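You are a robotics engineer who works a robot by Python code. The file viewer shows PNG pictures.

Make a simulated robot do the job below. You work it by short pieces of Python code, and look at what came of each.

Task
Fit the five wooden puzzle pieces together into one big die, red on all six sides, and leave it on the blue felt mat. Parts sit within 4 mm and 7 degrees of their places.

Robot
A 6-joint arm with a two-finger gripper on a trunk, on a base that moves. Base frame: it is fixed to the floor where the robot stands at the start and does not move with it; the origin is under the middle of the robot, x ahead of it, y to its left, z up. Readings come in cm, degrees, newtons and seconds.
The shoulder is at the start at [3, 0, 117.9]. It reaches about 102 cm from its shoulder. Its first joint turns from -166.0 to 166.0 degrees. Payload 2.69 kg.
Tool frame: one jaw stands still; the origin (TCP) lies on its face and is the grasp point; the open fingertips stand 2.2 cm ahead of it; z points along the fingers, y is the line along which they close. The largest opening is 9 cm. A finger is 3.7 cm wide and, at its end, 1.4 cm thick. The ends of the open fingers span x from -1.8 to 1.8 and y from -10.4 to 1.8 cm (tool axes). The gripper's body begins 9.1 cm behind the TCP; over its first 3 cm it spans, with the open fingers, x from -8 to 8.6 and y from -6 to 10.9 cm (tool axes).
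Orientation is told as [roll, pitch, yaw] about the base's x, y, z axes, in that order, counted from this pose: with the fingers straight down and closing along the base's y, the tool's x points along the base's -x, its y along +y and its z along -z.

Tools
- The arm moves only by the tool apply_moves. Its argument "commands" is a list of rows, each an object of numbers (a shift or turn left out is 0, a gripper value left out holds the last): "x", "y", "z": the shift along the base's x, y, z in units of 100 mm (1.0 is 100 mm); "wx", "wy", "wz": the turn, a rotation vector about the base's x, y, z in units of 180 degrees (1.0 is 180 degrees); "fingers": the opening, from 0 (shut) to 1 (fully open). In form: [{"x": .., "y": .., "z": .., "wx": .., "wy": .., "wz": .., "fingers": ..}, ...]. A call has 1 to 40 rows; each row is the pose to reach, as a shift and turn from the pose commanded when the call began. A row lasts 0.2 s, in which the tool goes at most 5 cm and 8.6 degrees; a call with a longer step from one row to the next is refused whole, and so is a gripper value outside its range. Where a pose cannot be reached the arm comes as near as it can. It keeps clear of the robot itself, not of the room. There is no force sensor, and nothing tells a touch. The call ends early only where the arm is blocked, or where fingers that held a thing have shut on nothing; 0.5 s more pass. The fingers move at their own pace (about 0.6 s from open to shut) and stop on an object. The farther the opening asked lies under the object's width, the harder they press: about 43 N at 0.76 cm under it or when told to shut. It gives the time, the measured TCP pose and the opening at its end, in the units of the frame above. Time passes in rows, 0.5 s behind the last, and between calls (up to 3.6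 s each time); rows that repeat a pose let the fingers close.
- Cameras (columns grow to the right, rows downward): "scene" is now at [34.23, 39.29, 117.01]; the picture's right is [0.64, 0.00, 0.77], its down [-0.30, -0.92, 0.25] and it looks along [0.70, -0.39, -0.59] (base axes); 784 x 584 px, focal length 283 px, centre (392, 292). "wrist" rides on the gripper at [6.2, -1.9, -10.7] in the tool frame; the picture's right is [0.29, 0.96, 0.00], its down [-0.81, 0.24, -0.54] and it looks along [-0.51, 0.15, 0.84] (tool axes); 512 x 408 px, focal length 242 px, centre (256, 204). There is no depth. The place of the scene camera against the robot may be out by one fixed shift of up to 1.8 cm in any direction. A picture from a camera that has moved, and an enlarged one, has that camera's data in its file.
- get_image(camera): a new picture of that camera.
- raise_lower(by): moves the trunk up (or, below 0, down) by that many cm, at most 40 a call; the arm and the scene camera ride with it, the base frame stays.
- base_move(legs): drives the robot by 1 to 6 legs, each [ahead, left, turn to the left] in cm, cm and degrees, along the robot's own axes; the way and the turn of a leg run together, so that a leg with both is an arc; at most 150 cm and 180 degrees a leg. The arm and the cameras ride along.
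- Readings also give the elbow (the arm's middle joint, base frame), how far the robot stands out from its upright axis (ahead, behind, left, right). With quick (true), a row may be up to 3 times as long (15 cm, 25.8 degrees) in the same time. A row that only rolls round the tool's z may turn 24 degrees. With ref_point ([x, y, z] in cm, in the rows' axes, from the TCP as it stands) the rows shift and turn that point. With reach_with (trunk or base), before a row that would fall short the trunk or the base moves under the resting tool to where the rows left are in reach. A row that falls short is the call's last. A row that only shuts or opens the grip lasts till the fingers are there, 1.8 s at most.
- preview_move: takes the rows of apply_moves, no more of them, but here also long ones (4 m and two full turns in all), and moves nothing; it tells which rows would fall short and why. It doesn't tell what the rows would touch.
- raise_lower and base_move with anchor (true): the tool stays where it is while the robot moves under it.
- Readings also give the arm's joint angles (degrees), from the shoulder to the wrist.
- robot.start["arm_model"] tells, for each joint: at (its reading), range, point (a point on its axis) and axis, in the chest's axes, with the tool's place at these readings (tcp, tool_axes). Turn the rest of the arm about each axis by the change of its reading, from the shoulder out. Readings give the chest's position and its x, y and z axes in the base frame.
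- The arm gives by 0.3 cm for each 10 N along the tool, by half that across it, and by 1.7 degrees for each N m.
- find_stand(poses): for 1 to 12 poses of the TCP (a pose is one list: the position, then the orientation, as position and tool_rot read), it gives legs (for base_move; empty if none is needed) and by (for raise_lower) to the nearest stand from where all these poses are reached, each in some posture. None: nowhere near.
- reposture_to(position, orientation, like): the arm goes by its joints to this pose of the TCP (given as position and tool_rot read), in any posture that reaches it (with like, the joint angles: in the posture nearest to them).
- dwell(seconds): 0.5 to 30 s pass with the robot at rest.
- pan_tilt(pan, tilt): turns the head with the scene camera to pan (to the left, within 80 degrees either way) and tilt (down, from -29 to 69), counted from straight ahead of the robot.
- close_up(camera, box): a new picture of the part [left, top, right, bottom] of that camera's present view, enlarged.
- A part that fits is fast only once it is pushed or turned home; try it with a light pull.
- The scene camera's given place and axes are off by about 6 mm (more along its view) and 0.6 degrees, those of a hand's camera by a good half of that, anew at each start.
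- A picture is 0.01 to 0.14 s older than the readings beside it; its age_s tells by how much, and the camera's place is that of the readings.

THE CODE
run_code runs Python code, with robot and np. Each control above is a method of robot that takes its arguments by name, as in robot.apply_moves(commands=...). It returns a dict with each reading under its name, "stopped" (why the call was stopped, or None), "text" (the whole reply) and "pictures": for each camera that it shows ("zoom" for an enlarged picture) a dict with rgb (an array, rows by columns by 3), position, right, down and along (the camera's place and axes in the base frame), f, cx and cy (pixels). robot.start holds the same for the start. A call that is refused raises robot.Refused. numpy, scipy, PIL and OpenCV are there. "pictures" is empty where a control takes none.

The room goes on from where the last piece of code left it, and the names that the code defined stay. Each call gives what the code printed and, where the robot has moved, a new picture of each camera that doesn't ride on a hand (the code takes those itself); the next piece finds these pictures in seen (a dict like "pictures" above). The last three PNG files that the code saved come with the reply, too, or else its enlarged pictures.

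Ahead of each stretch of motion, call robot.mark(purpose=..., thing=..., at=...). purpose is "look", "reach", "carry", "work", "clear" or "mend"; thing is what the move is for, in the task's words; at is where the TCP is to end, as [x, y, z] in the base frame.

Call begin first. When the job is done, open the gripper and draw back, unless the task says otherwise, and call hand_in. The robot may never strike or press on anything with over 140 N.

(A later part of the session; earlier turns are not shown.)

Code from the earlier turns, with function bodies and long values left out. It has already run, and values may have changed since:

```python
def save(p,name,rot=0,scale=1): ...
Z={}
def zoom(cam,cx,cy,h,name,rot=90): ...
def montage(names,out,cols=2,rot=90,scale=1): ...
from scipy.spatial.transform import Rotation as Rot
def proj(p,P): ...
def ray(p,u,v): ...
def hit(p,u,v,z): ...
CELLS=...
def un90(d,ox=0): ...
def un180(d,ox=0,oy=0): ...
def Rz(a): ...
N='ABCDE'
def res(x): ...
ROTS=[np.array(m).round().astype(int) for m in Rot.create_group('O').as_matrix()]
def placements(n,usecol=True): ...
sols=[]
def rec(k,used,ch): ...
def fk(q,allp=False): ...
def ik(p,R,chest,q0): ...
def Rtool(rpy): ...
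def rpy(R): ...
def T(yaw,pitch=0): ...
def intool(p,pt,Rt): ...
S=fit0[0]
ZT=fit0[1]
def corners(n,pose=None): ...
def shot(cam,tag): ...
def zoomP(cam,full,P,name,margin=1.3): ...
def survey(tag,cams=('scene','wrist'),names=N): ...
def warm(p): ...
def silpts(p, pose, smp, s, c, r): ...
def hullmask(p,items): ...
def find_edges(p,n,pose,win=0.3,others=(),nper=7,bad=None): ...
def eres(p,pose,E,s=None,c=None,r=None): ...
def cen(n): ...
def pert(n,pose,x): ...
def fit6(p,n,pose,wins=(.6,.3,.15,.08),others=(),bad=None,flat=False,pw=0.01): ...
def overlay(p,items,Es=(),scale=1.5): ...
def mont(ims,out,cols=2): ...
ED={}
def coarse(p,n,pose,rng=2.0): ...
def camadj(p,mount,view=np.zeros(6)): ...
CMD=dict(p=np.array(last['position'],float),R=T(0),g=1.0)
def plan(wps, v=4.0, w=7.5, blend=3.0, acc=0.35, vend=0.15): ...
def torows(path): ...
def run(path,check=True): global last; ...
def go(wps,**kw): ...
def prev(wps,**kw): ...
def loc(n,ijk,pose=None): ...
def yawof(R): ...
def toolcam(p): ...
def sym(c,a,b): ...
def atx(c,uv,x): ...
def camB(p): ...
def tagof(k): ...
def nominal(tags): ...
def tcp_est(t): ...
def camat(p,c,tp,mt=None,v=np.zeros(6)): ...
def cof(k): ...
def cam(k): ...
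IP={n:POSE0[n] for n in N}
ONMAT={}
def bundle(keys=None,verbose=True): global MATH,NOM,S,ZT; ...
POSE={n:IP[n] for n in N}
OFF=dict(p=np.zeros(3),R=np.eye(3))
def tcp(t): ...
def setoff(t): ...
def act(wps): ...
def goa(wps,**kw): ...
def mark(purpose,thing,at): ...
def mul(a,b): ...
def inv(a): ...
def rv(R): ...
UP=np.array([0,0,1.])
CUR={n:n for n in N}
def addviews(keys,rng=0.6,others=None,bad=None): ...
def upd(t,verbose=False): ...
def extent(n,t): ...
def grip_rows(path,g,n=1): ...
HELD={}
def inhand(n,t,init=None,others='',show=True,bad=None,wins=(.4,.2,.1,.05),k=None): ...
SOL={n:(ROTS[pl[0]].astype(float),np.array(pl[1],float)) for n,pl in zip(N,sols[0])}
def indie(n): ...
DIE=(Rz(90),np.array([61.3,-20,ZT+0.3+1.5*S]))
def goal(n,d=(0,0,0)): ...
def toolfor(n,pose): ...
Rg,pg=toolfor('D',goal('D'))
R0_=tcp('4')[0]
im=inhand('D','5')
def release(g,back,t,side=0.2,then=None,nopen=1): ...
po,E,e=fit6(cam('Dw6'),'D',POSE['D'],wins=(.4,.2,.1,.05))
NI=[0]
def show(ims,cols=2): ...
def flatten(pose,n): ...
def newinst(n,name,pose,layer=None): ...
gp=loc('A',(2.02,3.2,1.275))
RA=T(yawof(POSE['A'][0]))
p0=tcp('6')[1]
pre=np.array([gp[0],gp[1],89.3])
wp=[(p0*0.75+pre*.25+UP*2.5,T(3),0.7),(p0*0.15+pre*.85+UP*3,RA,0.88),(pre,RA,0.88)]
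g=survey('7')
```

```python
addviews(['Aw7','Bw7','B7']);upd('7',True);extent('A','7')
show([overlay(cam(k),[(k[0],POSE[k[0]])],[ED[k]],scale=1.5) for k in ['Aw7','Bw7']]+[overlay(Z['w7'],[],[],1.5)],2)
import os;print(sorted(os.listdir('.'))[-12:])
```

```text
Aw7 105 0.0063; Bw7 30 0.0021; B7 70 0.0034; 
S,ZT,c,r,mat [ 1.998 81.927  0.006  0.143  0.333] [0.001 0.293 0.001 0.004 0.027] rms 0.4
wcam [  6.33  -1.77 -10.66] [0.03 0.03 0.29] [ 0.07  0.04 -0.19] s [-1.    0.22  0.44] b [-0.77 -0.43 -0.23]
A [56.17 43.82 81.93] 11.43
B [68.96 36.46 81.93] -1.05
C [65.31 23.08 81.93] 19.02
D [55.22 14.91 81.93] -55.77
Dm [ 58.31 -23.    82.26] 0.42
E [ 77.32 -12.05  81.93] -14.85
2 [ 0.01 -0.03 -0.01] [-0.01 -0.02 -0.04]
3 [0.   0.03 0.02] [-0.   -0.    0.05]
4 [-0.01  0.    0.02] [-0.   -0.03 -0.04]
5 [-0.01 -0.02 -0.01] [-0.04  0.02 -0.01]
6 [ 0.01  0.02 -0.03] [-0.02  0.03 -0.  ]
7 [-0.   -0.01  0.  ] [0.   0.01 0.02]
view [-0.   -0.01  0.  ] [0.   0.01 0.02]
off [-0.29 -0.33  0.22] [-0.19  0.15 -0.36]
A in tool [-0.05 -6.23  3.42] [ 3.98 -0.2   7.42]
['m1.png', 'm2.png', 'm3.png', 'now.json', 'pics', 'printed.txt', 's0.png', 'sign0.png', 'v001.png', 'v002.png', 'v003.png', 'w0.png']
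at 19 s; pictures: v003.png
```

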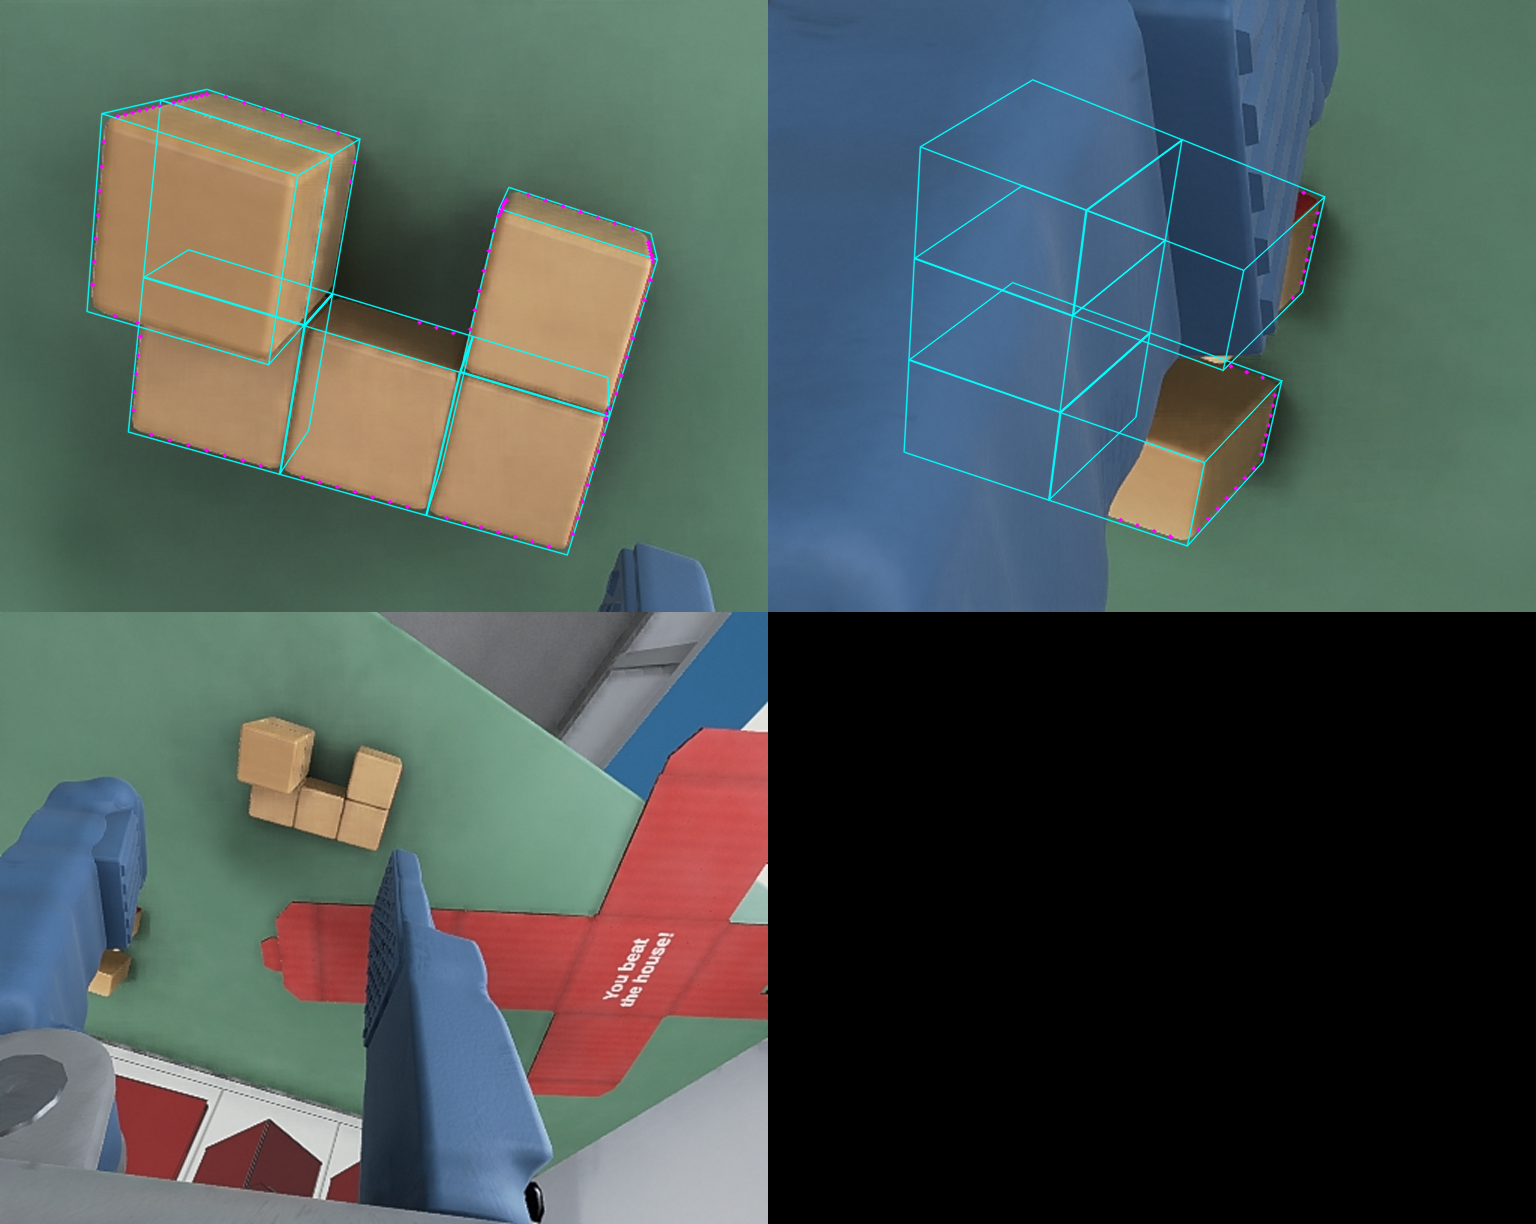

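```python
Rr,pr=tcp('7');bx=np.array([Rr.T@(hit(cam('w7'),u,v,ZT)-pr) for u,v in[(193,193),(397,202)]]);print(bx)
clear=-np.interp(1.8,bx[:,1],bx[:,0])-1.85;print(clear);assert clear>0.8
gp=loc('A',(2.02,3.06,1.275));RA=T(yawof(POSE['A'][0]))
mark('reach','U-shaped puzzle piece with raised cube',gp)
run(grip_rows(plan(act([(gp,RA,0.76)]),v=2.0),0.595))
g=survey('8');print(g);extent('A','8')
im=inhand('A','8');setoff('8');show([im,Z['w8']['rgb']])
```

```text
[[-5.12594662 -3.96938309  7.40743146]
 [-0.78080387 13.32909817  7.38742865]]
1.8267562085823665
t 21.3 rows 6 cmd [59.2  50.93 84.25] read-cmd [-0.25 -0.34  0.22] [-0.39  0.1   0.01] gap 5.88 q [-46.4, 54.9, 0.0, 92.6, -0.4, 32.3, 34.8] chest [15.26, 8.2, 117.9]
['Aw8', 'Bw8']
A in tool [ 0.1  -6.15 -1.43] [ 4.14 -0.12  2.58]
A n 98 rms 0.0083 rot in tool [-0.23 -0.14 -0.35] world tilt [-0.18 -0.13] lowest 81.92
A in tool [ 0.23 -6.01 -1.43] [4.26 0.03 2.58]
off [-0.24 -0.27  0.24] [-0.32  0.06  0.08]
at 21 s; pictures: scene
```

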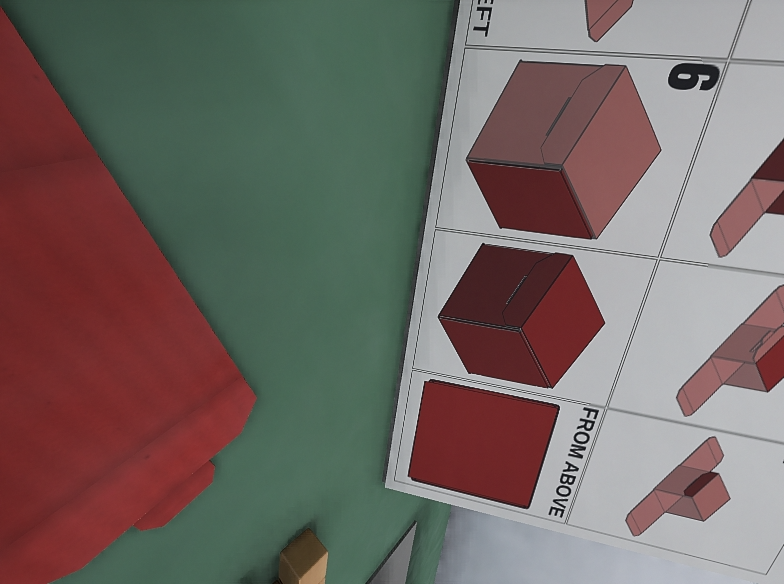

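View /workdir/runs/start0/v004.png

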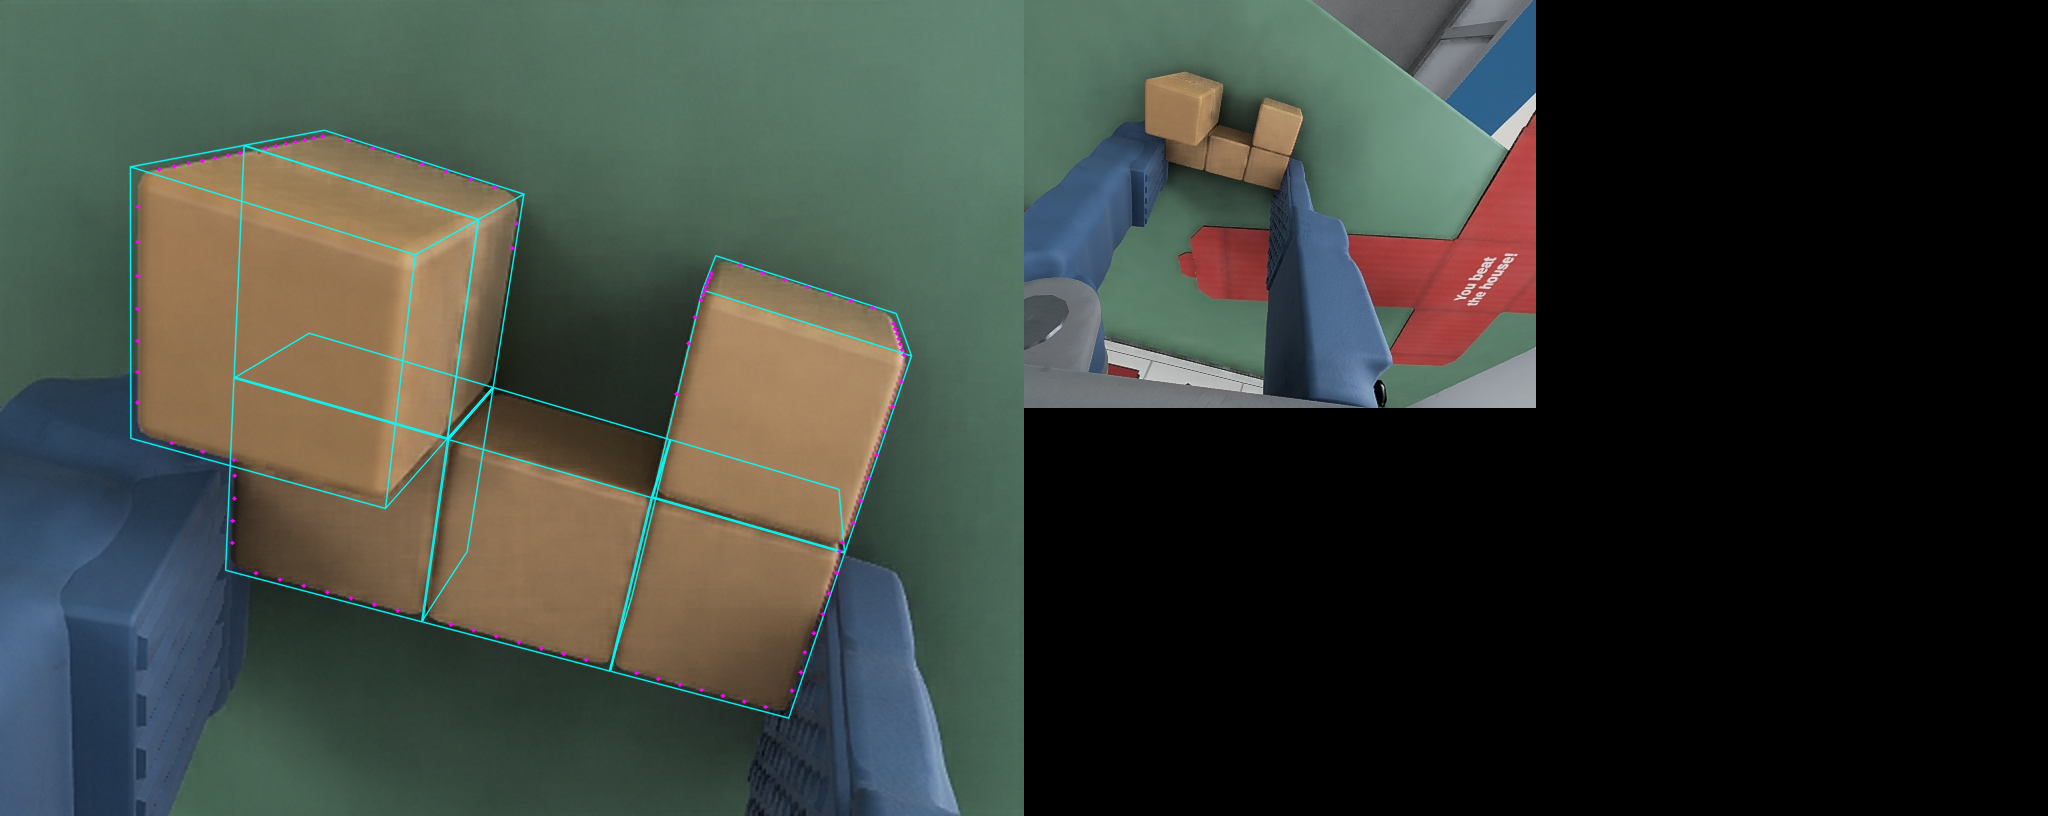

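```python
def die_from(n,pose=None): return mul(pose or POSE[n],inv(indie(n)))
DIE=die_from('D');print(DIE[1],yawof(DIE[0]))
Rg,pg=toolfor('A',goal('A',(2.7,0,0.4)));print(pg,rpy(Rg))
R0_,p0=tcp('8')
OFF['p']=np.array([-.22,-.15,.2]);OFF['R']=Rot.from_rotvec(np.radians([-.1,.1,0])).as_matrix()
wp=[(CMD['p']+UP*6,CMD['R'],None)]+act([(pg+UP*5.5+DIE[0][:,0]*5,Rg,None),(pg,Rg,None)])
prev(wp,v=4.6,blend=4)
mark('carry','U-shaped puzzle piece to the die',toolfor('A',goal('A'))[1])
go(wp,v=4.6,blend=4)
def look(t,group,held=None,margin=1.25):
    for c in('scene','wrist'): shot(c,c[0]+t)
    if held: POSE[held]=mul(tcp(t),HELD[held])
    g=survey(t)
    P=np.concatenate([corners(n) for n in group]);zoomP('wrist',Z['w'+t],P,'Gw'+t,margin);print(g);return g
g=look('9','AD','A')
show([overlay(cam('Gw9'),[(n,POSE[n]) for n in 'AD'],scale=1.8),overlay(Z['w9'],[],[],1.8)])
```

```text
[ 61.28364762 -19.97950461  85.25642056] 90.41742339470868
[ 58.26121272 -14.03612086  85.20478369] [-0.22846954  0.14425679 90.07048194]
every row is in reach
t 26.2 rows 19 cmd [ 58.48 -13.89  85.  ] read-cmd [-0.08 -0.21  0.14] [-0.26  0.13 -0.07] gap 5.88 q [28.4, 44.7, 0.0, 119.2, -0.5, 15.6, -117.9] chest [15.25, 7.68, 117.89]
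['B9', 'C9', 'Aw9', 'Dw9']
at 26 s; pictures: scene, v005.png
```

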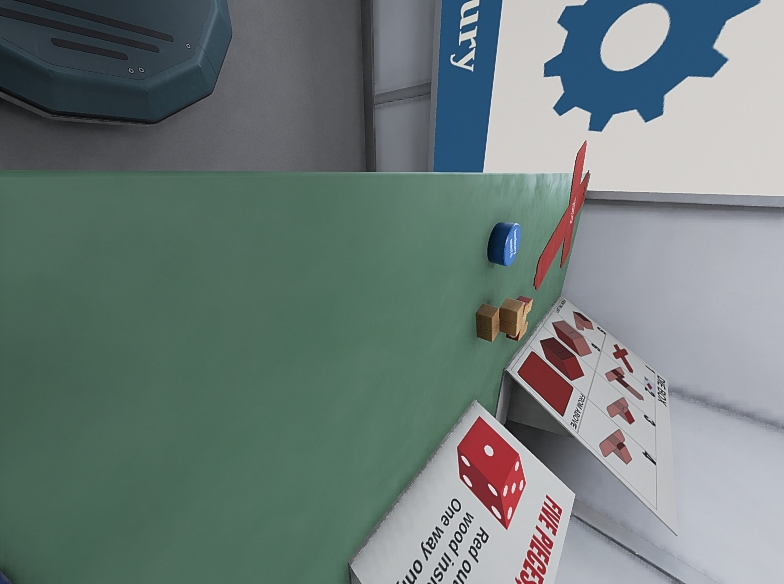

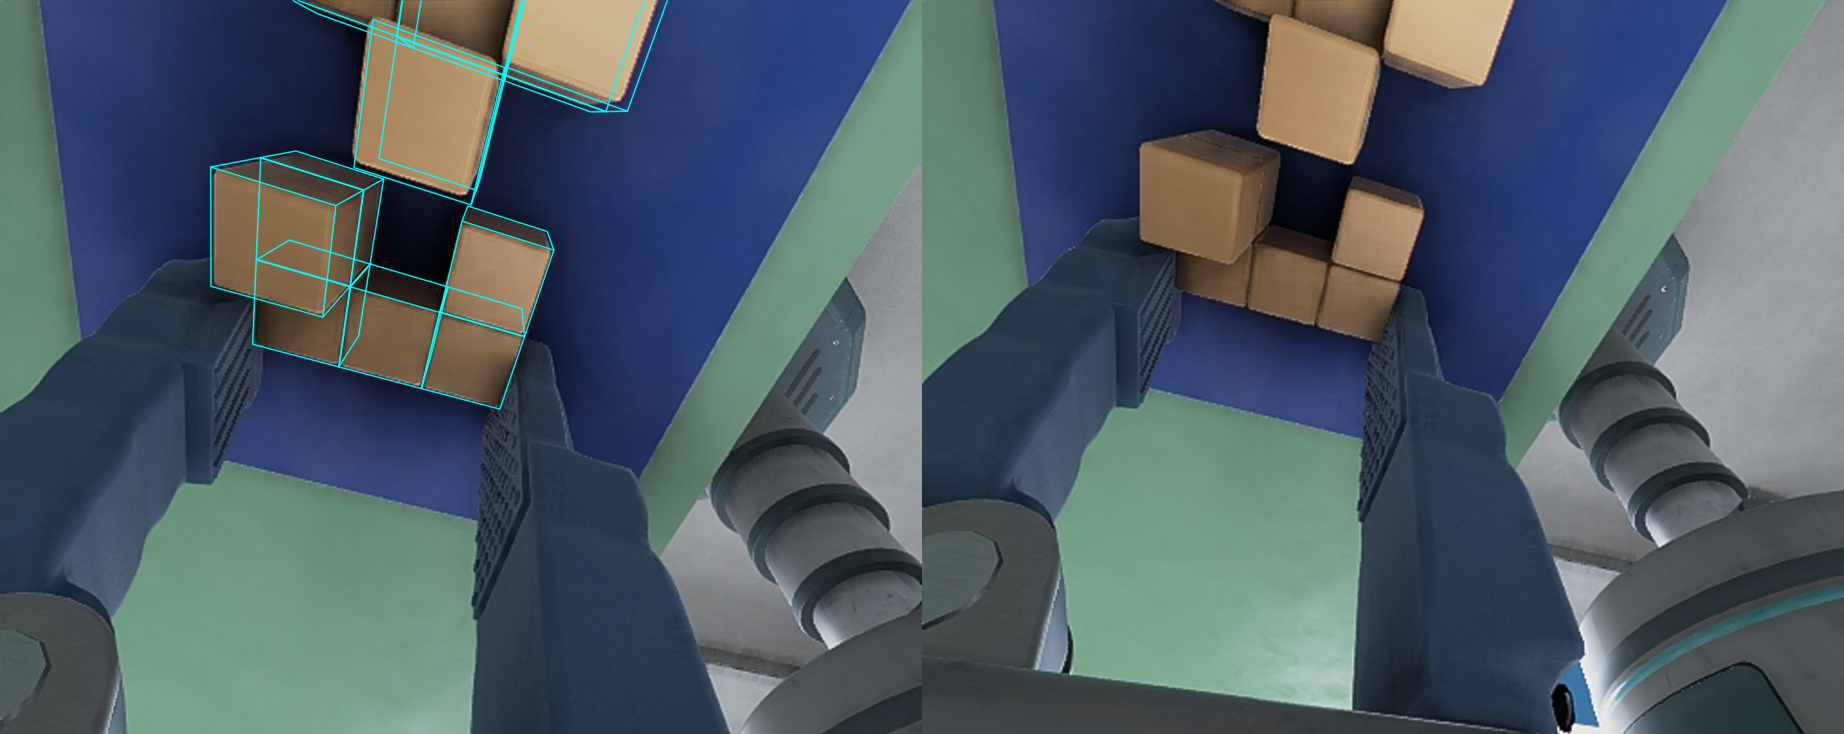

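```python
def rel(n,pose=None):
    R,t=mul(inv(DIE),pose or POSE[n]);R0,t0=indie(n);c=cen(n)
    d=(R@c+t)-(R0@c+t0);w=rv(R@R0.T);print(n,'off its place (i,j,k)',d.round(3),'deg',w.round(2));return d,w
addviews(['Dw9'],rng=0,others='A');upd('9');DIE=die_from('D');POSE['A']=mul(tcp('9'),HELD['A'])
im=inhand('A','9',others='D');rel('A')
show([im[:,:980],overlay(cam('Dw9'),[('D',POSE['D'])],[ED['Dw9']],1.8)])
```

```text
Dw9 71 0.0135; 
S,ZT,c,r,mat [ 1.998 81.922  0.005  0.144  0.325] [0.001 0.292 0.001 0.004 0.025] rms 0.41
wcam [  6.3   -1.76 -10.66] [0.02 0.02 0.29] [ 0.06  0.05 -0.2 ] s [-1.03  0.24  0.4 ] b [-0.77 -0.43 -0.27]
view [-0.03  0.02  0.01] [-0.01  0.04 -0.  ]
off [-0.11 -0.23  0.08] [-0.27  0.19 -0.1 ]
A n 96 rms 0.0108 rot in tool [-0.26 -0.16 -0.41] world tilt [0.11 0.16] lowest 82.53
A in tool [ 0.18 -6.   -1.43] [4.23 0.04 2.58]
A off its place (i,j,k) [ 2.664 -0.049  0.297] deg [ 0.11  0.16 -0.05]
at 26 s; pictures: v006.png
```

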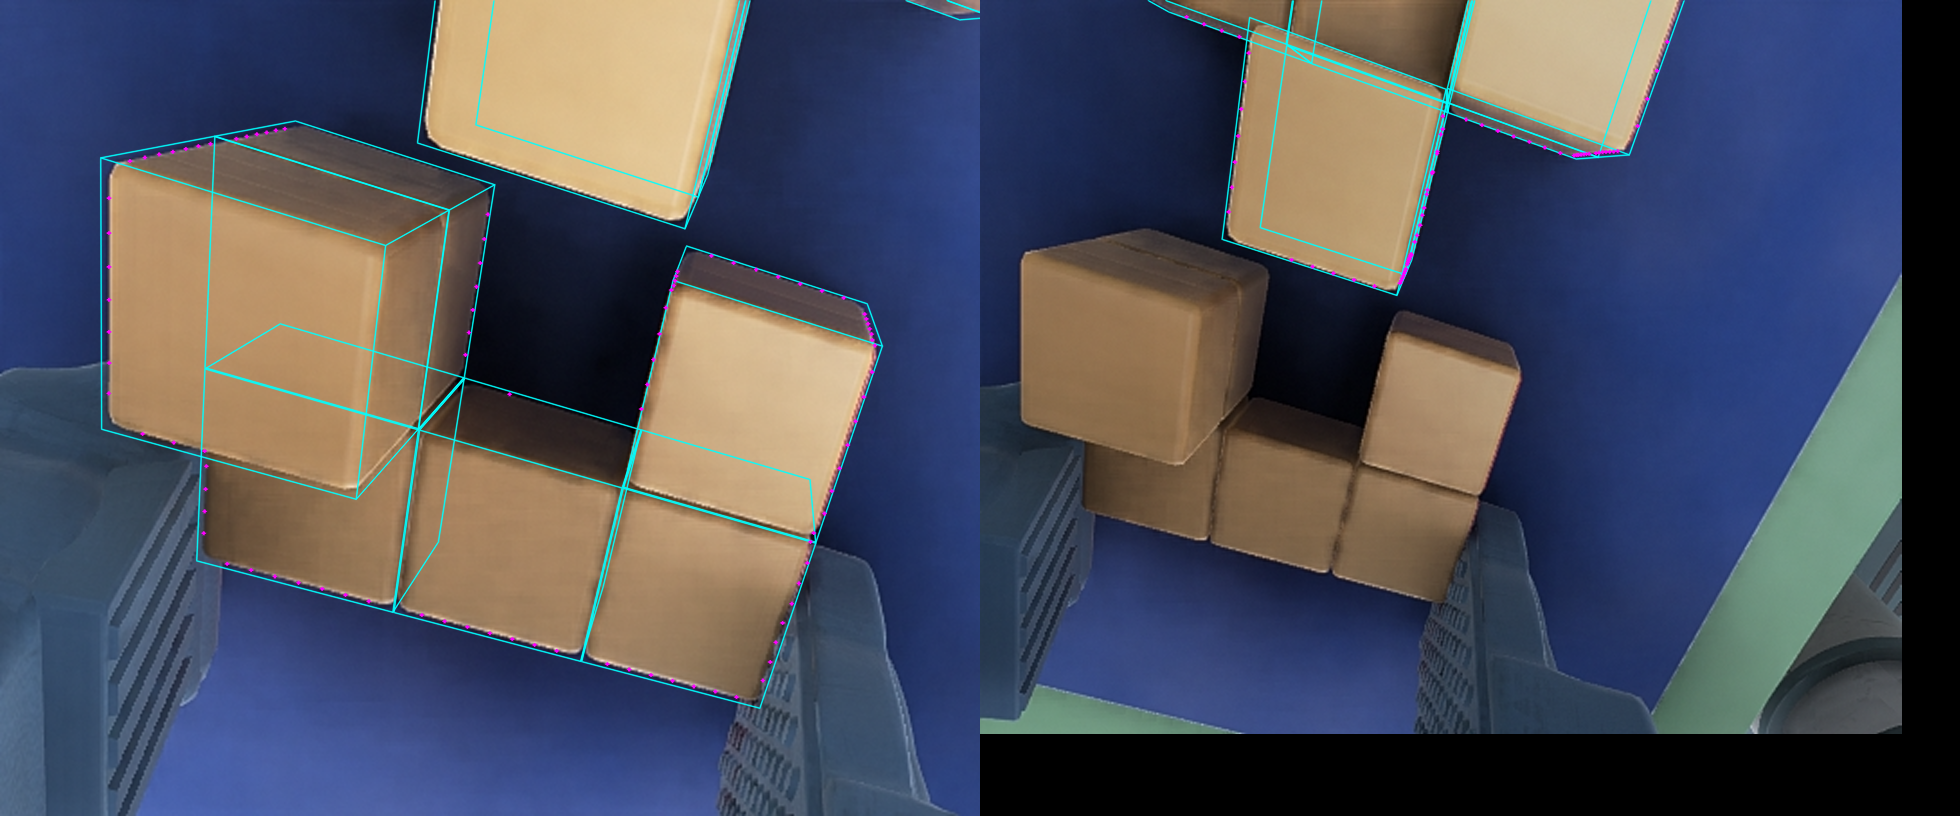

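```python
def to(n,ds,**kw):
    wp=[]
    for d in ds:
        Rg,pg=toolfor(n,goal(n,d));wp.append((pg,Rg,None))
    return goa(wp,**kw)
def fitflat(n,t,others,k=None,wins=(.25,.12,.06),flat=True):
    k=k or n+'w'+t
    po,E,e=fit6(cam(k),n,POSE[n],wins=wins,others=[(m,POSE[m]) for m in others],flat=flat,pw=.1)
    d=(po[0]@cen(n)+po[1])-(POSE[n][0]@cen(n)+POSE[n][1]);print(n,'n',len(E['k']),'rms',round(e,4),'seen shift',d.round(3),rv(po[0]@POSE[n][0].T).round(2))
    return po,E
mark('work','slide the U-shaped piece onto the T-shaped piece',toolfor('A',goal('A'))[1])
to('A',[(2.08,0,0.12)],v=0.6)
g=look('10','AD','A');setoff('10')
im=inhand('A','10',others='D');po,E=fitflat('D','10','A');POSE['D']=po;DIE=die_from('D');rel('A')
show([im[:,:980],overlay(cam('Dw10'),[('D',POSE['D'])],[E],1.8)])
```

```text
t 27.2 rows 4 cmd [ 58.43 -14.48  84.83] read-cmd [-0.22 -0.2   0.1 ] [-0.12 -0.16 -0.22] gap 5.88 q [29.3, 45.0, 0.0, 119.0, 0.8, 15.3, -120.1] chest [15.24, 7.65, 117.89]
['B10', 'C10', 'Aw10', 'Dw10']
off [-0.18 -0.26  0.1 ] [-0.22 -0.19 -0.23]
A n 78 rms 0.0106 rot in tool [-0.23 -0.16 -0.36] world tilt [-0.4  -0.06] lowest 82.38
A in tool [ 0.18 -6.   -1.43] [4.22 0.04 2.58]
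D n 54 rms 0.0235 seen shift [-0.017  0.037 -0.023] [ 0.   0.  -0.1]
A off its place (i,j,k) [2.004 0.063 0.181] deg [-0.4  -0.06 -0.07]
at 27 s; pictures: scene, v007.png
```

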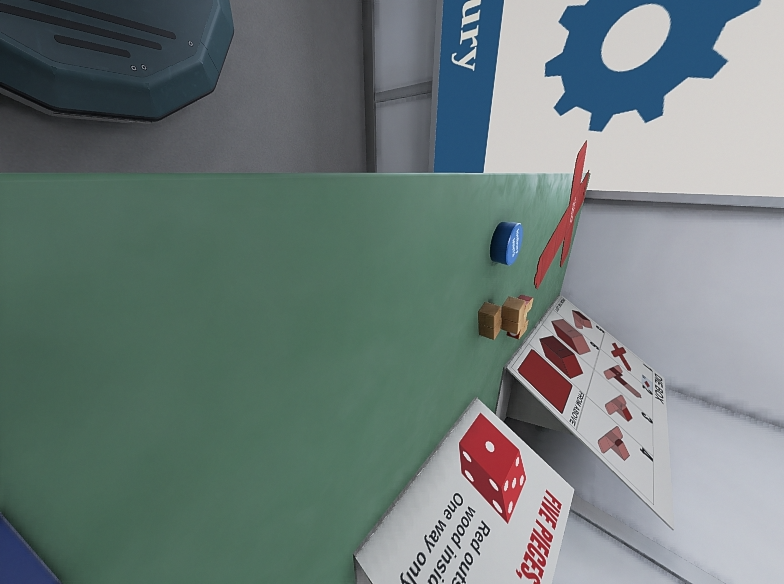

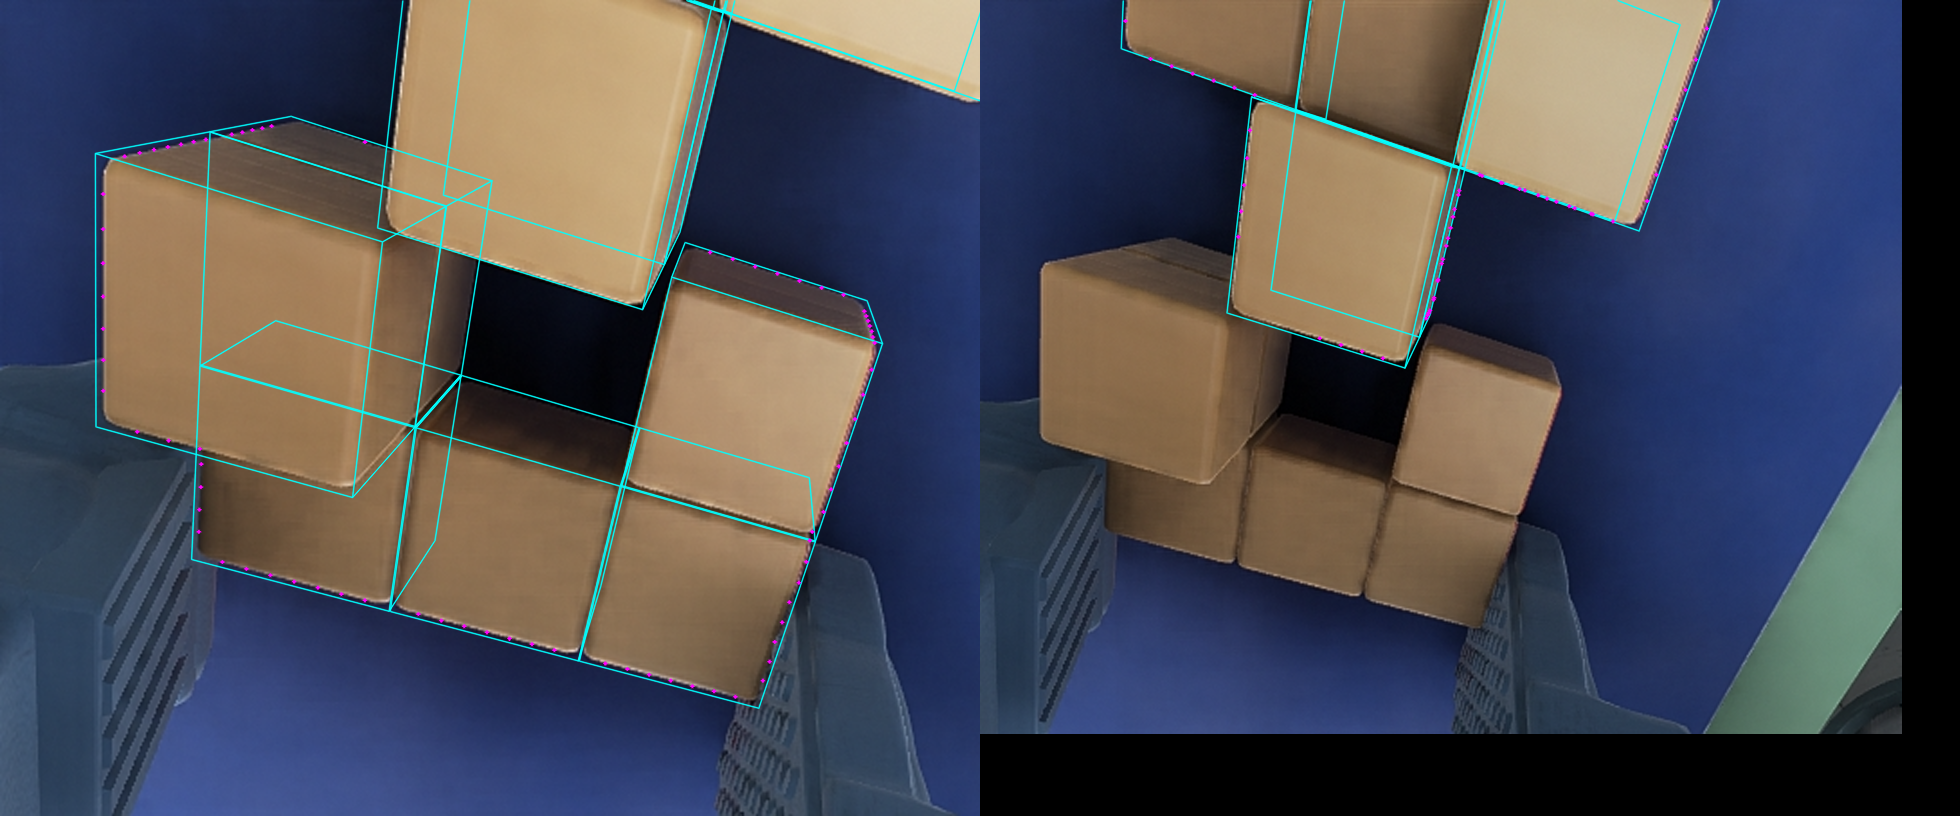

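```python
def nudge(ds,**kw):
    return go([(CMD['p']+DIE[0]@np.array(d,float),None,None) for d in ds],**kw)
def steps(ds): return run([(CMD['p']+DIE[0]@np.array(d,float),CMD['R'],CMD['g']) for d in ds])
steps([(0,-.05,-.02),(-.1,-.05,-.04),(-.3,-.05,-.06),(-.6,-.05,-.06),(-.8,-.05,-.06)])
def chk(t,n,ref,group):
    global DIE
    g=look(t,group,n);setoff(t)
    im=inhand(n,t,others=[m for m in group if m!=n],wins=(.2,.1,.05));po,E=fitflat(ref,t,[m for m in group if m!=ref]);POSE[ref]=po;DIE=die_from(ref);rel(n)
    show([im[:,:980],overlay(cam(ref+'w'+t),[(ref,POSE[ref])],[E],1.8)])
chk('11','A','D','AD')
```

```text
t 28.6 rows 5 cmd [ 58.49 -15.28  84.77] read-cmd [-0.36 -0.23  0.04] [-0.02 -0.06 -0.12] gap 5.88 q [30.2, 45.3, 0.0, 118.2, 0.9, 15.8, -121.1] chest [15.25, 7.65, 117.89]
['B11', 'C11', 'Aw11', 'Dw11']
off [-0.28 -0.25  0.11] [-0.09 -0.09 -0.13]
A n 76 rms 0.0117 rot in tool [-0.24 -0.17 -0.33] world tilt [-0.29 -0.2 ] lowest 82.32
A in tool [ 0.18 -6.   -1.43] [4.22 0.04 2.58]
D n 44 rms 0.0179 seen shift [-0.083 -0.077  0.044] [-0.    0.    0.42]
A off its place (i,j,k) [1.297 0.001 0.08 ] deg [-0.29 -0.19 -0.43]
at 29 s; pictures: scene, v008.png
```

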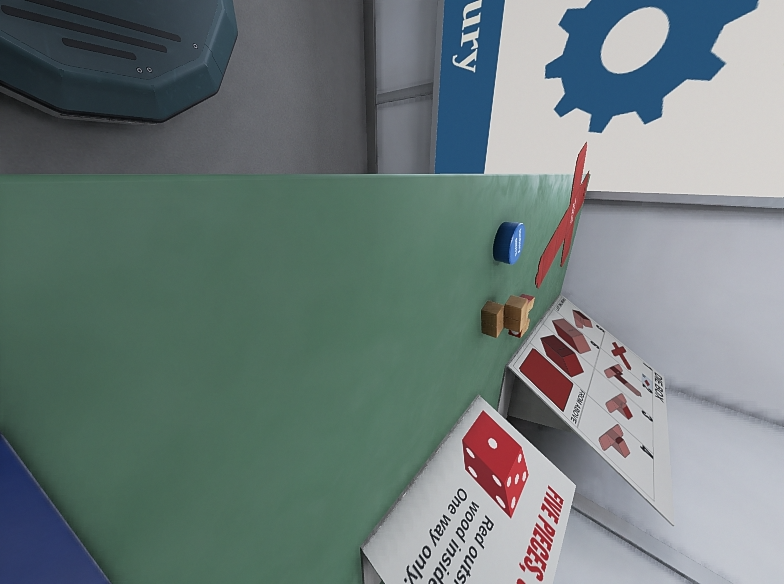

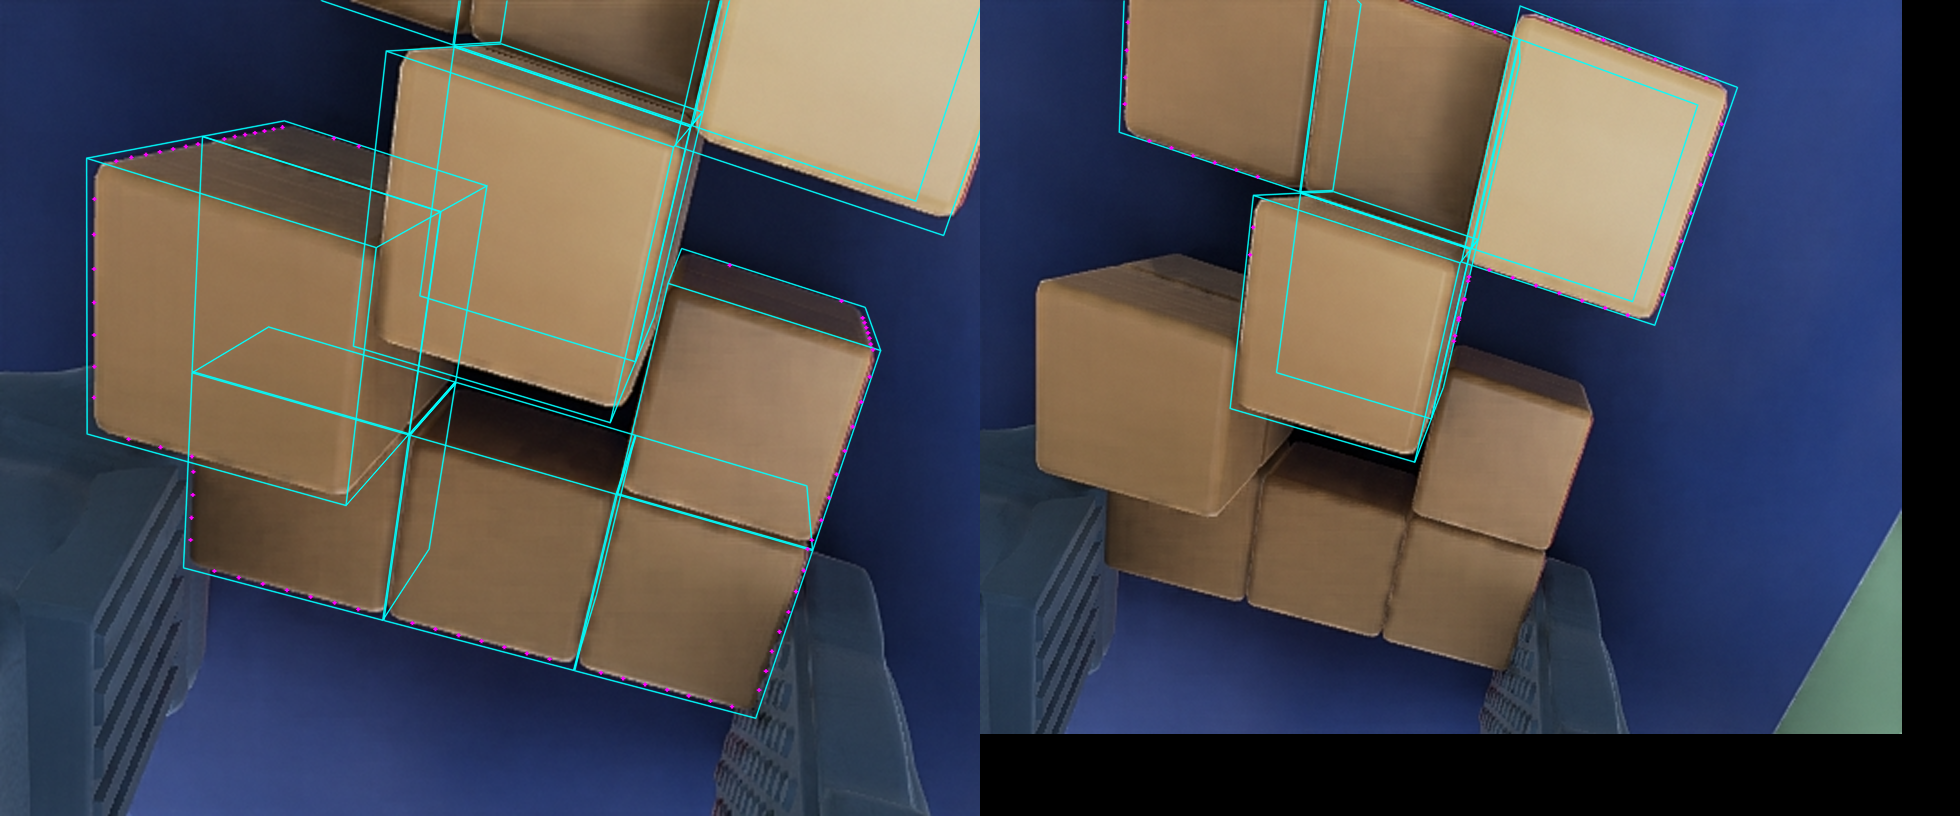

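```python
steps([(-.25,0,0),(-.65,0,0),(-1.05,0,0),(-1.3,0,-.02),(-1.38,0,-.06)])
chk('12','A','D','AD')
```

```text
t 30.0 rows 5 cmd [ 58.5  -16.66  84.71] read-cmd [-0.34 -0.28  0.14] [-0.02 -0.06 -0.12] gap 5.88 q [31.6, 45.8, 0.0, 116.9, 0.9, 16.7, -122.5] chest [15.25, 7.65, 117.89]
['B12', 'C12', 'Aw12', 'Dw12']
off [-0.25 -0.26  0.09] [-0.13 -0.08 -0.15]
A n 57 rms 0.0121 rot in tool [-0.21 -0.26 -0.33] world tilt [-0.31 -0.25] lowest 82.24
A in tool [ 0.18 -6.   -1.42] [4.22 0.03 2.59]
D n 77 rms 0.0153 seen shift [ 0.032 -0.044 -0.028] [ 0.    0.   -0.66]
A off its place (i,j,k) [-0.037  0.028  0.024] deg [-0.32 -0.25  0.22]
at 30 s; pictures: scene, v009.png
```

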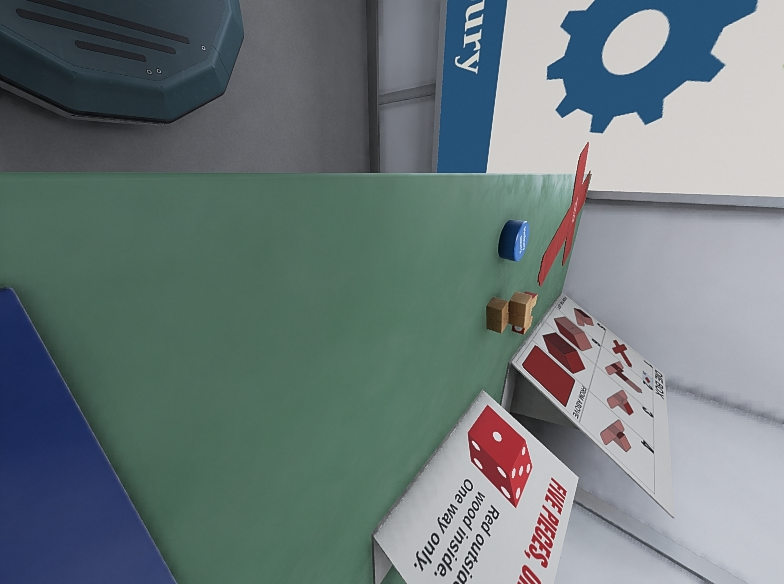

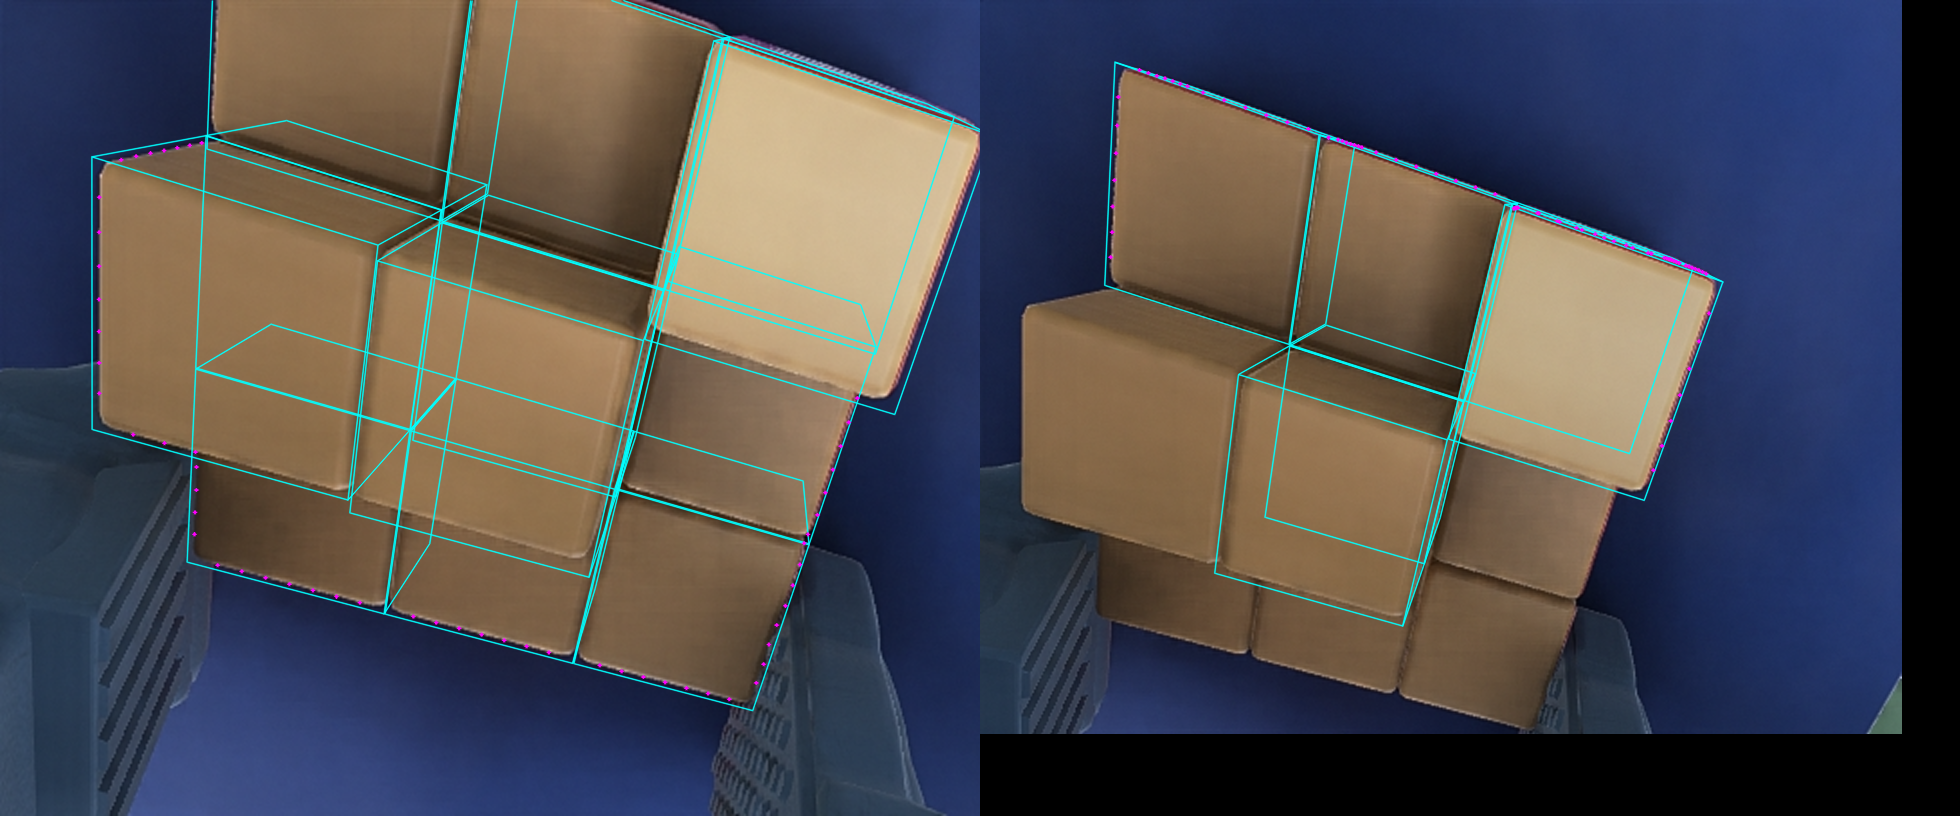

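```python
mark('clear','U-shaped puzzle piece',tcp('12')[1]+UP*6+DIE[0][:,0]*0)
release(0.8,UP*6,'12')
g=look('13','AD');setoff('13')
for it in range(2):
    for n in 'AD':
        po,E=fitflat(n,'13',[m for m in 'AD' if m!=n],k='Gw13');POSE[n]=po
DIE=die_from('D');rel('A')
CELLS['G']=[tuple((SOL[n][0]@np.array(c)+SOL[n][1]+1).round().astype(int)) for n in 'AD' for c in CELLS[n]]
G2D=lambda:(np.eye(3),np.full(3,1.5*S))
POSE['G']=mul(DIE,inv(G2D()));po,E=fitflat('G','13',[]);POSE['G']=po;DIE=mul(po,G2D());print(DIE[1],yawof(DIE[0]))
show([overlay(cam('Gw13'),[('G',po)],[E],1.8),overlay(Z['w13'],[],[],1.8)])
```

```text
t 32.1 rows 7 cmd [ 58.1  -16.66  90.7 ] read-cmd [-0.27 -0.18 -0.04] [-0.02 -0.06 -0.12] gap 7.15 q [31.8, 37.8, 0.0, 118.8, 0.7, 22.8, -122.5] chest [15.23, 7.66, 117.89]
['B13', 'C13', 'Aw13', 'Bw13', 'Cw13', 'Dw13']
off [-0.22 -0.18  0.05] [-0.06 -0.04 -0.18]
A n 61 rms 0.012 seen shift [ 0.029  0.085 -0.004] [-0.    0.   -0.21]
D n 84 rms 0.0092 seen shift [-0.004  0.075  0.03 ] [0.  0.  0.3]
A n 61 rms 0.0119 seen shift [-0. -0.  0.] [-0.  0.  0.]
D n 84 rms 0.0092 seen shift [-0. -0.  0.] [ 0.  0. -0.]
A off its place (i,j,k) [-0.031 -0.017 -0.011] deg [-0.32 -0.25 -0.3 ]
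G n 145 rms 0.0134 seen shift [ 0.014 -0.007 -0.058] [ 0.    0.   -0.19]
[ 61.27824976 -20.00474582  85.20917488] 90.20727359159515
at 32 s; pictures: scene, v010.png
```

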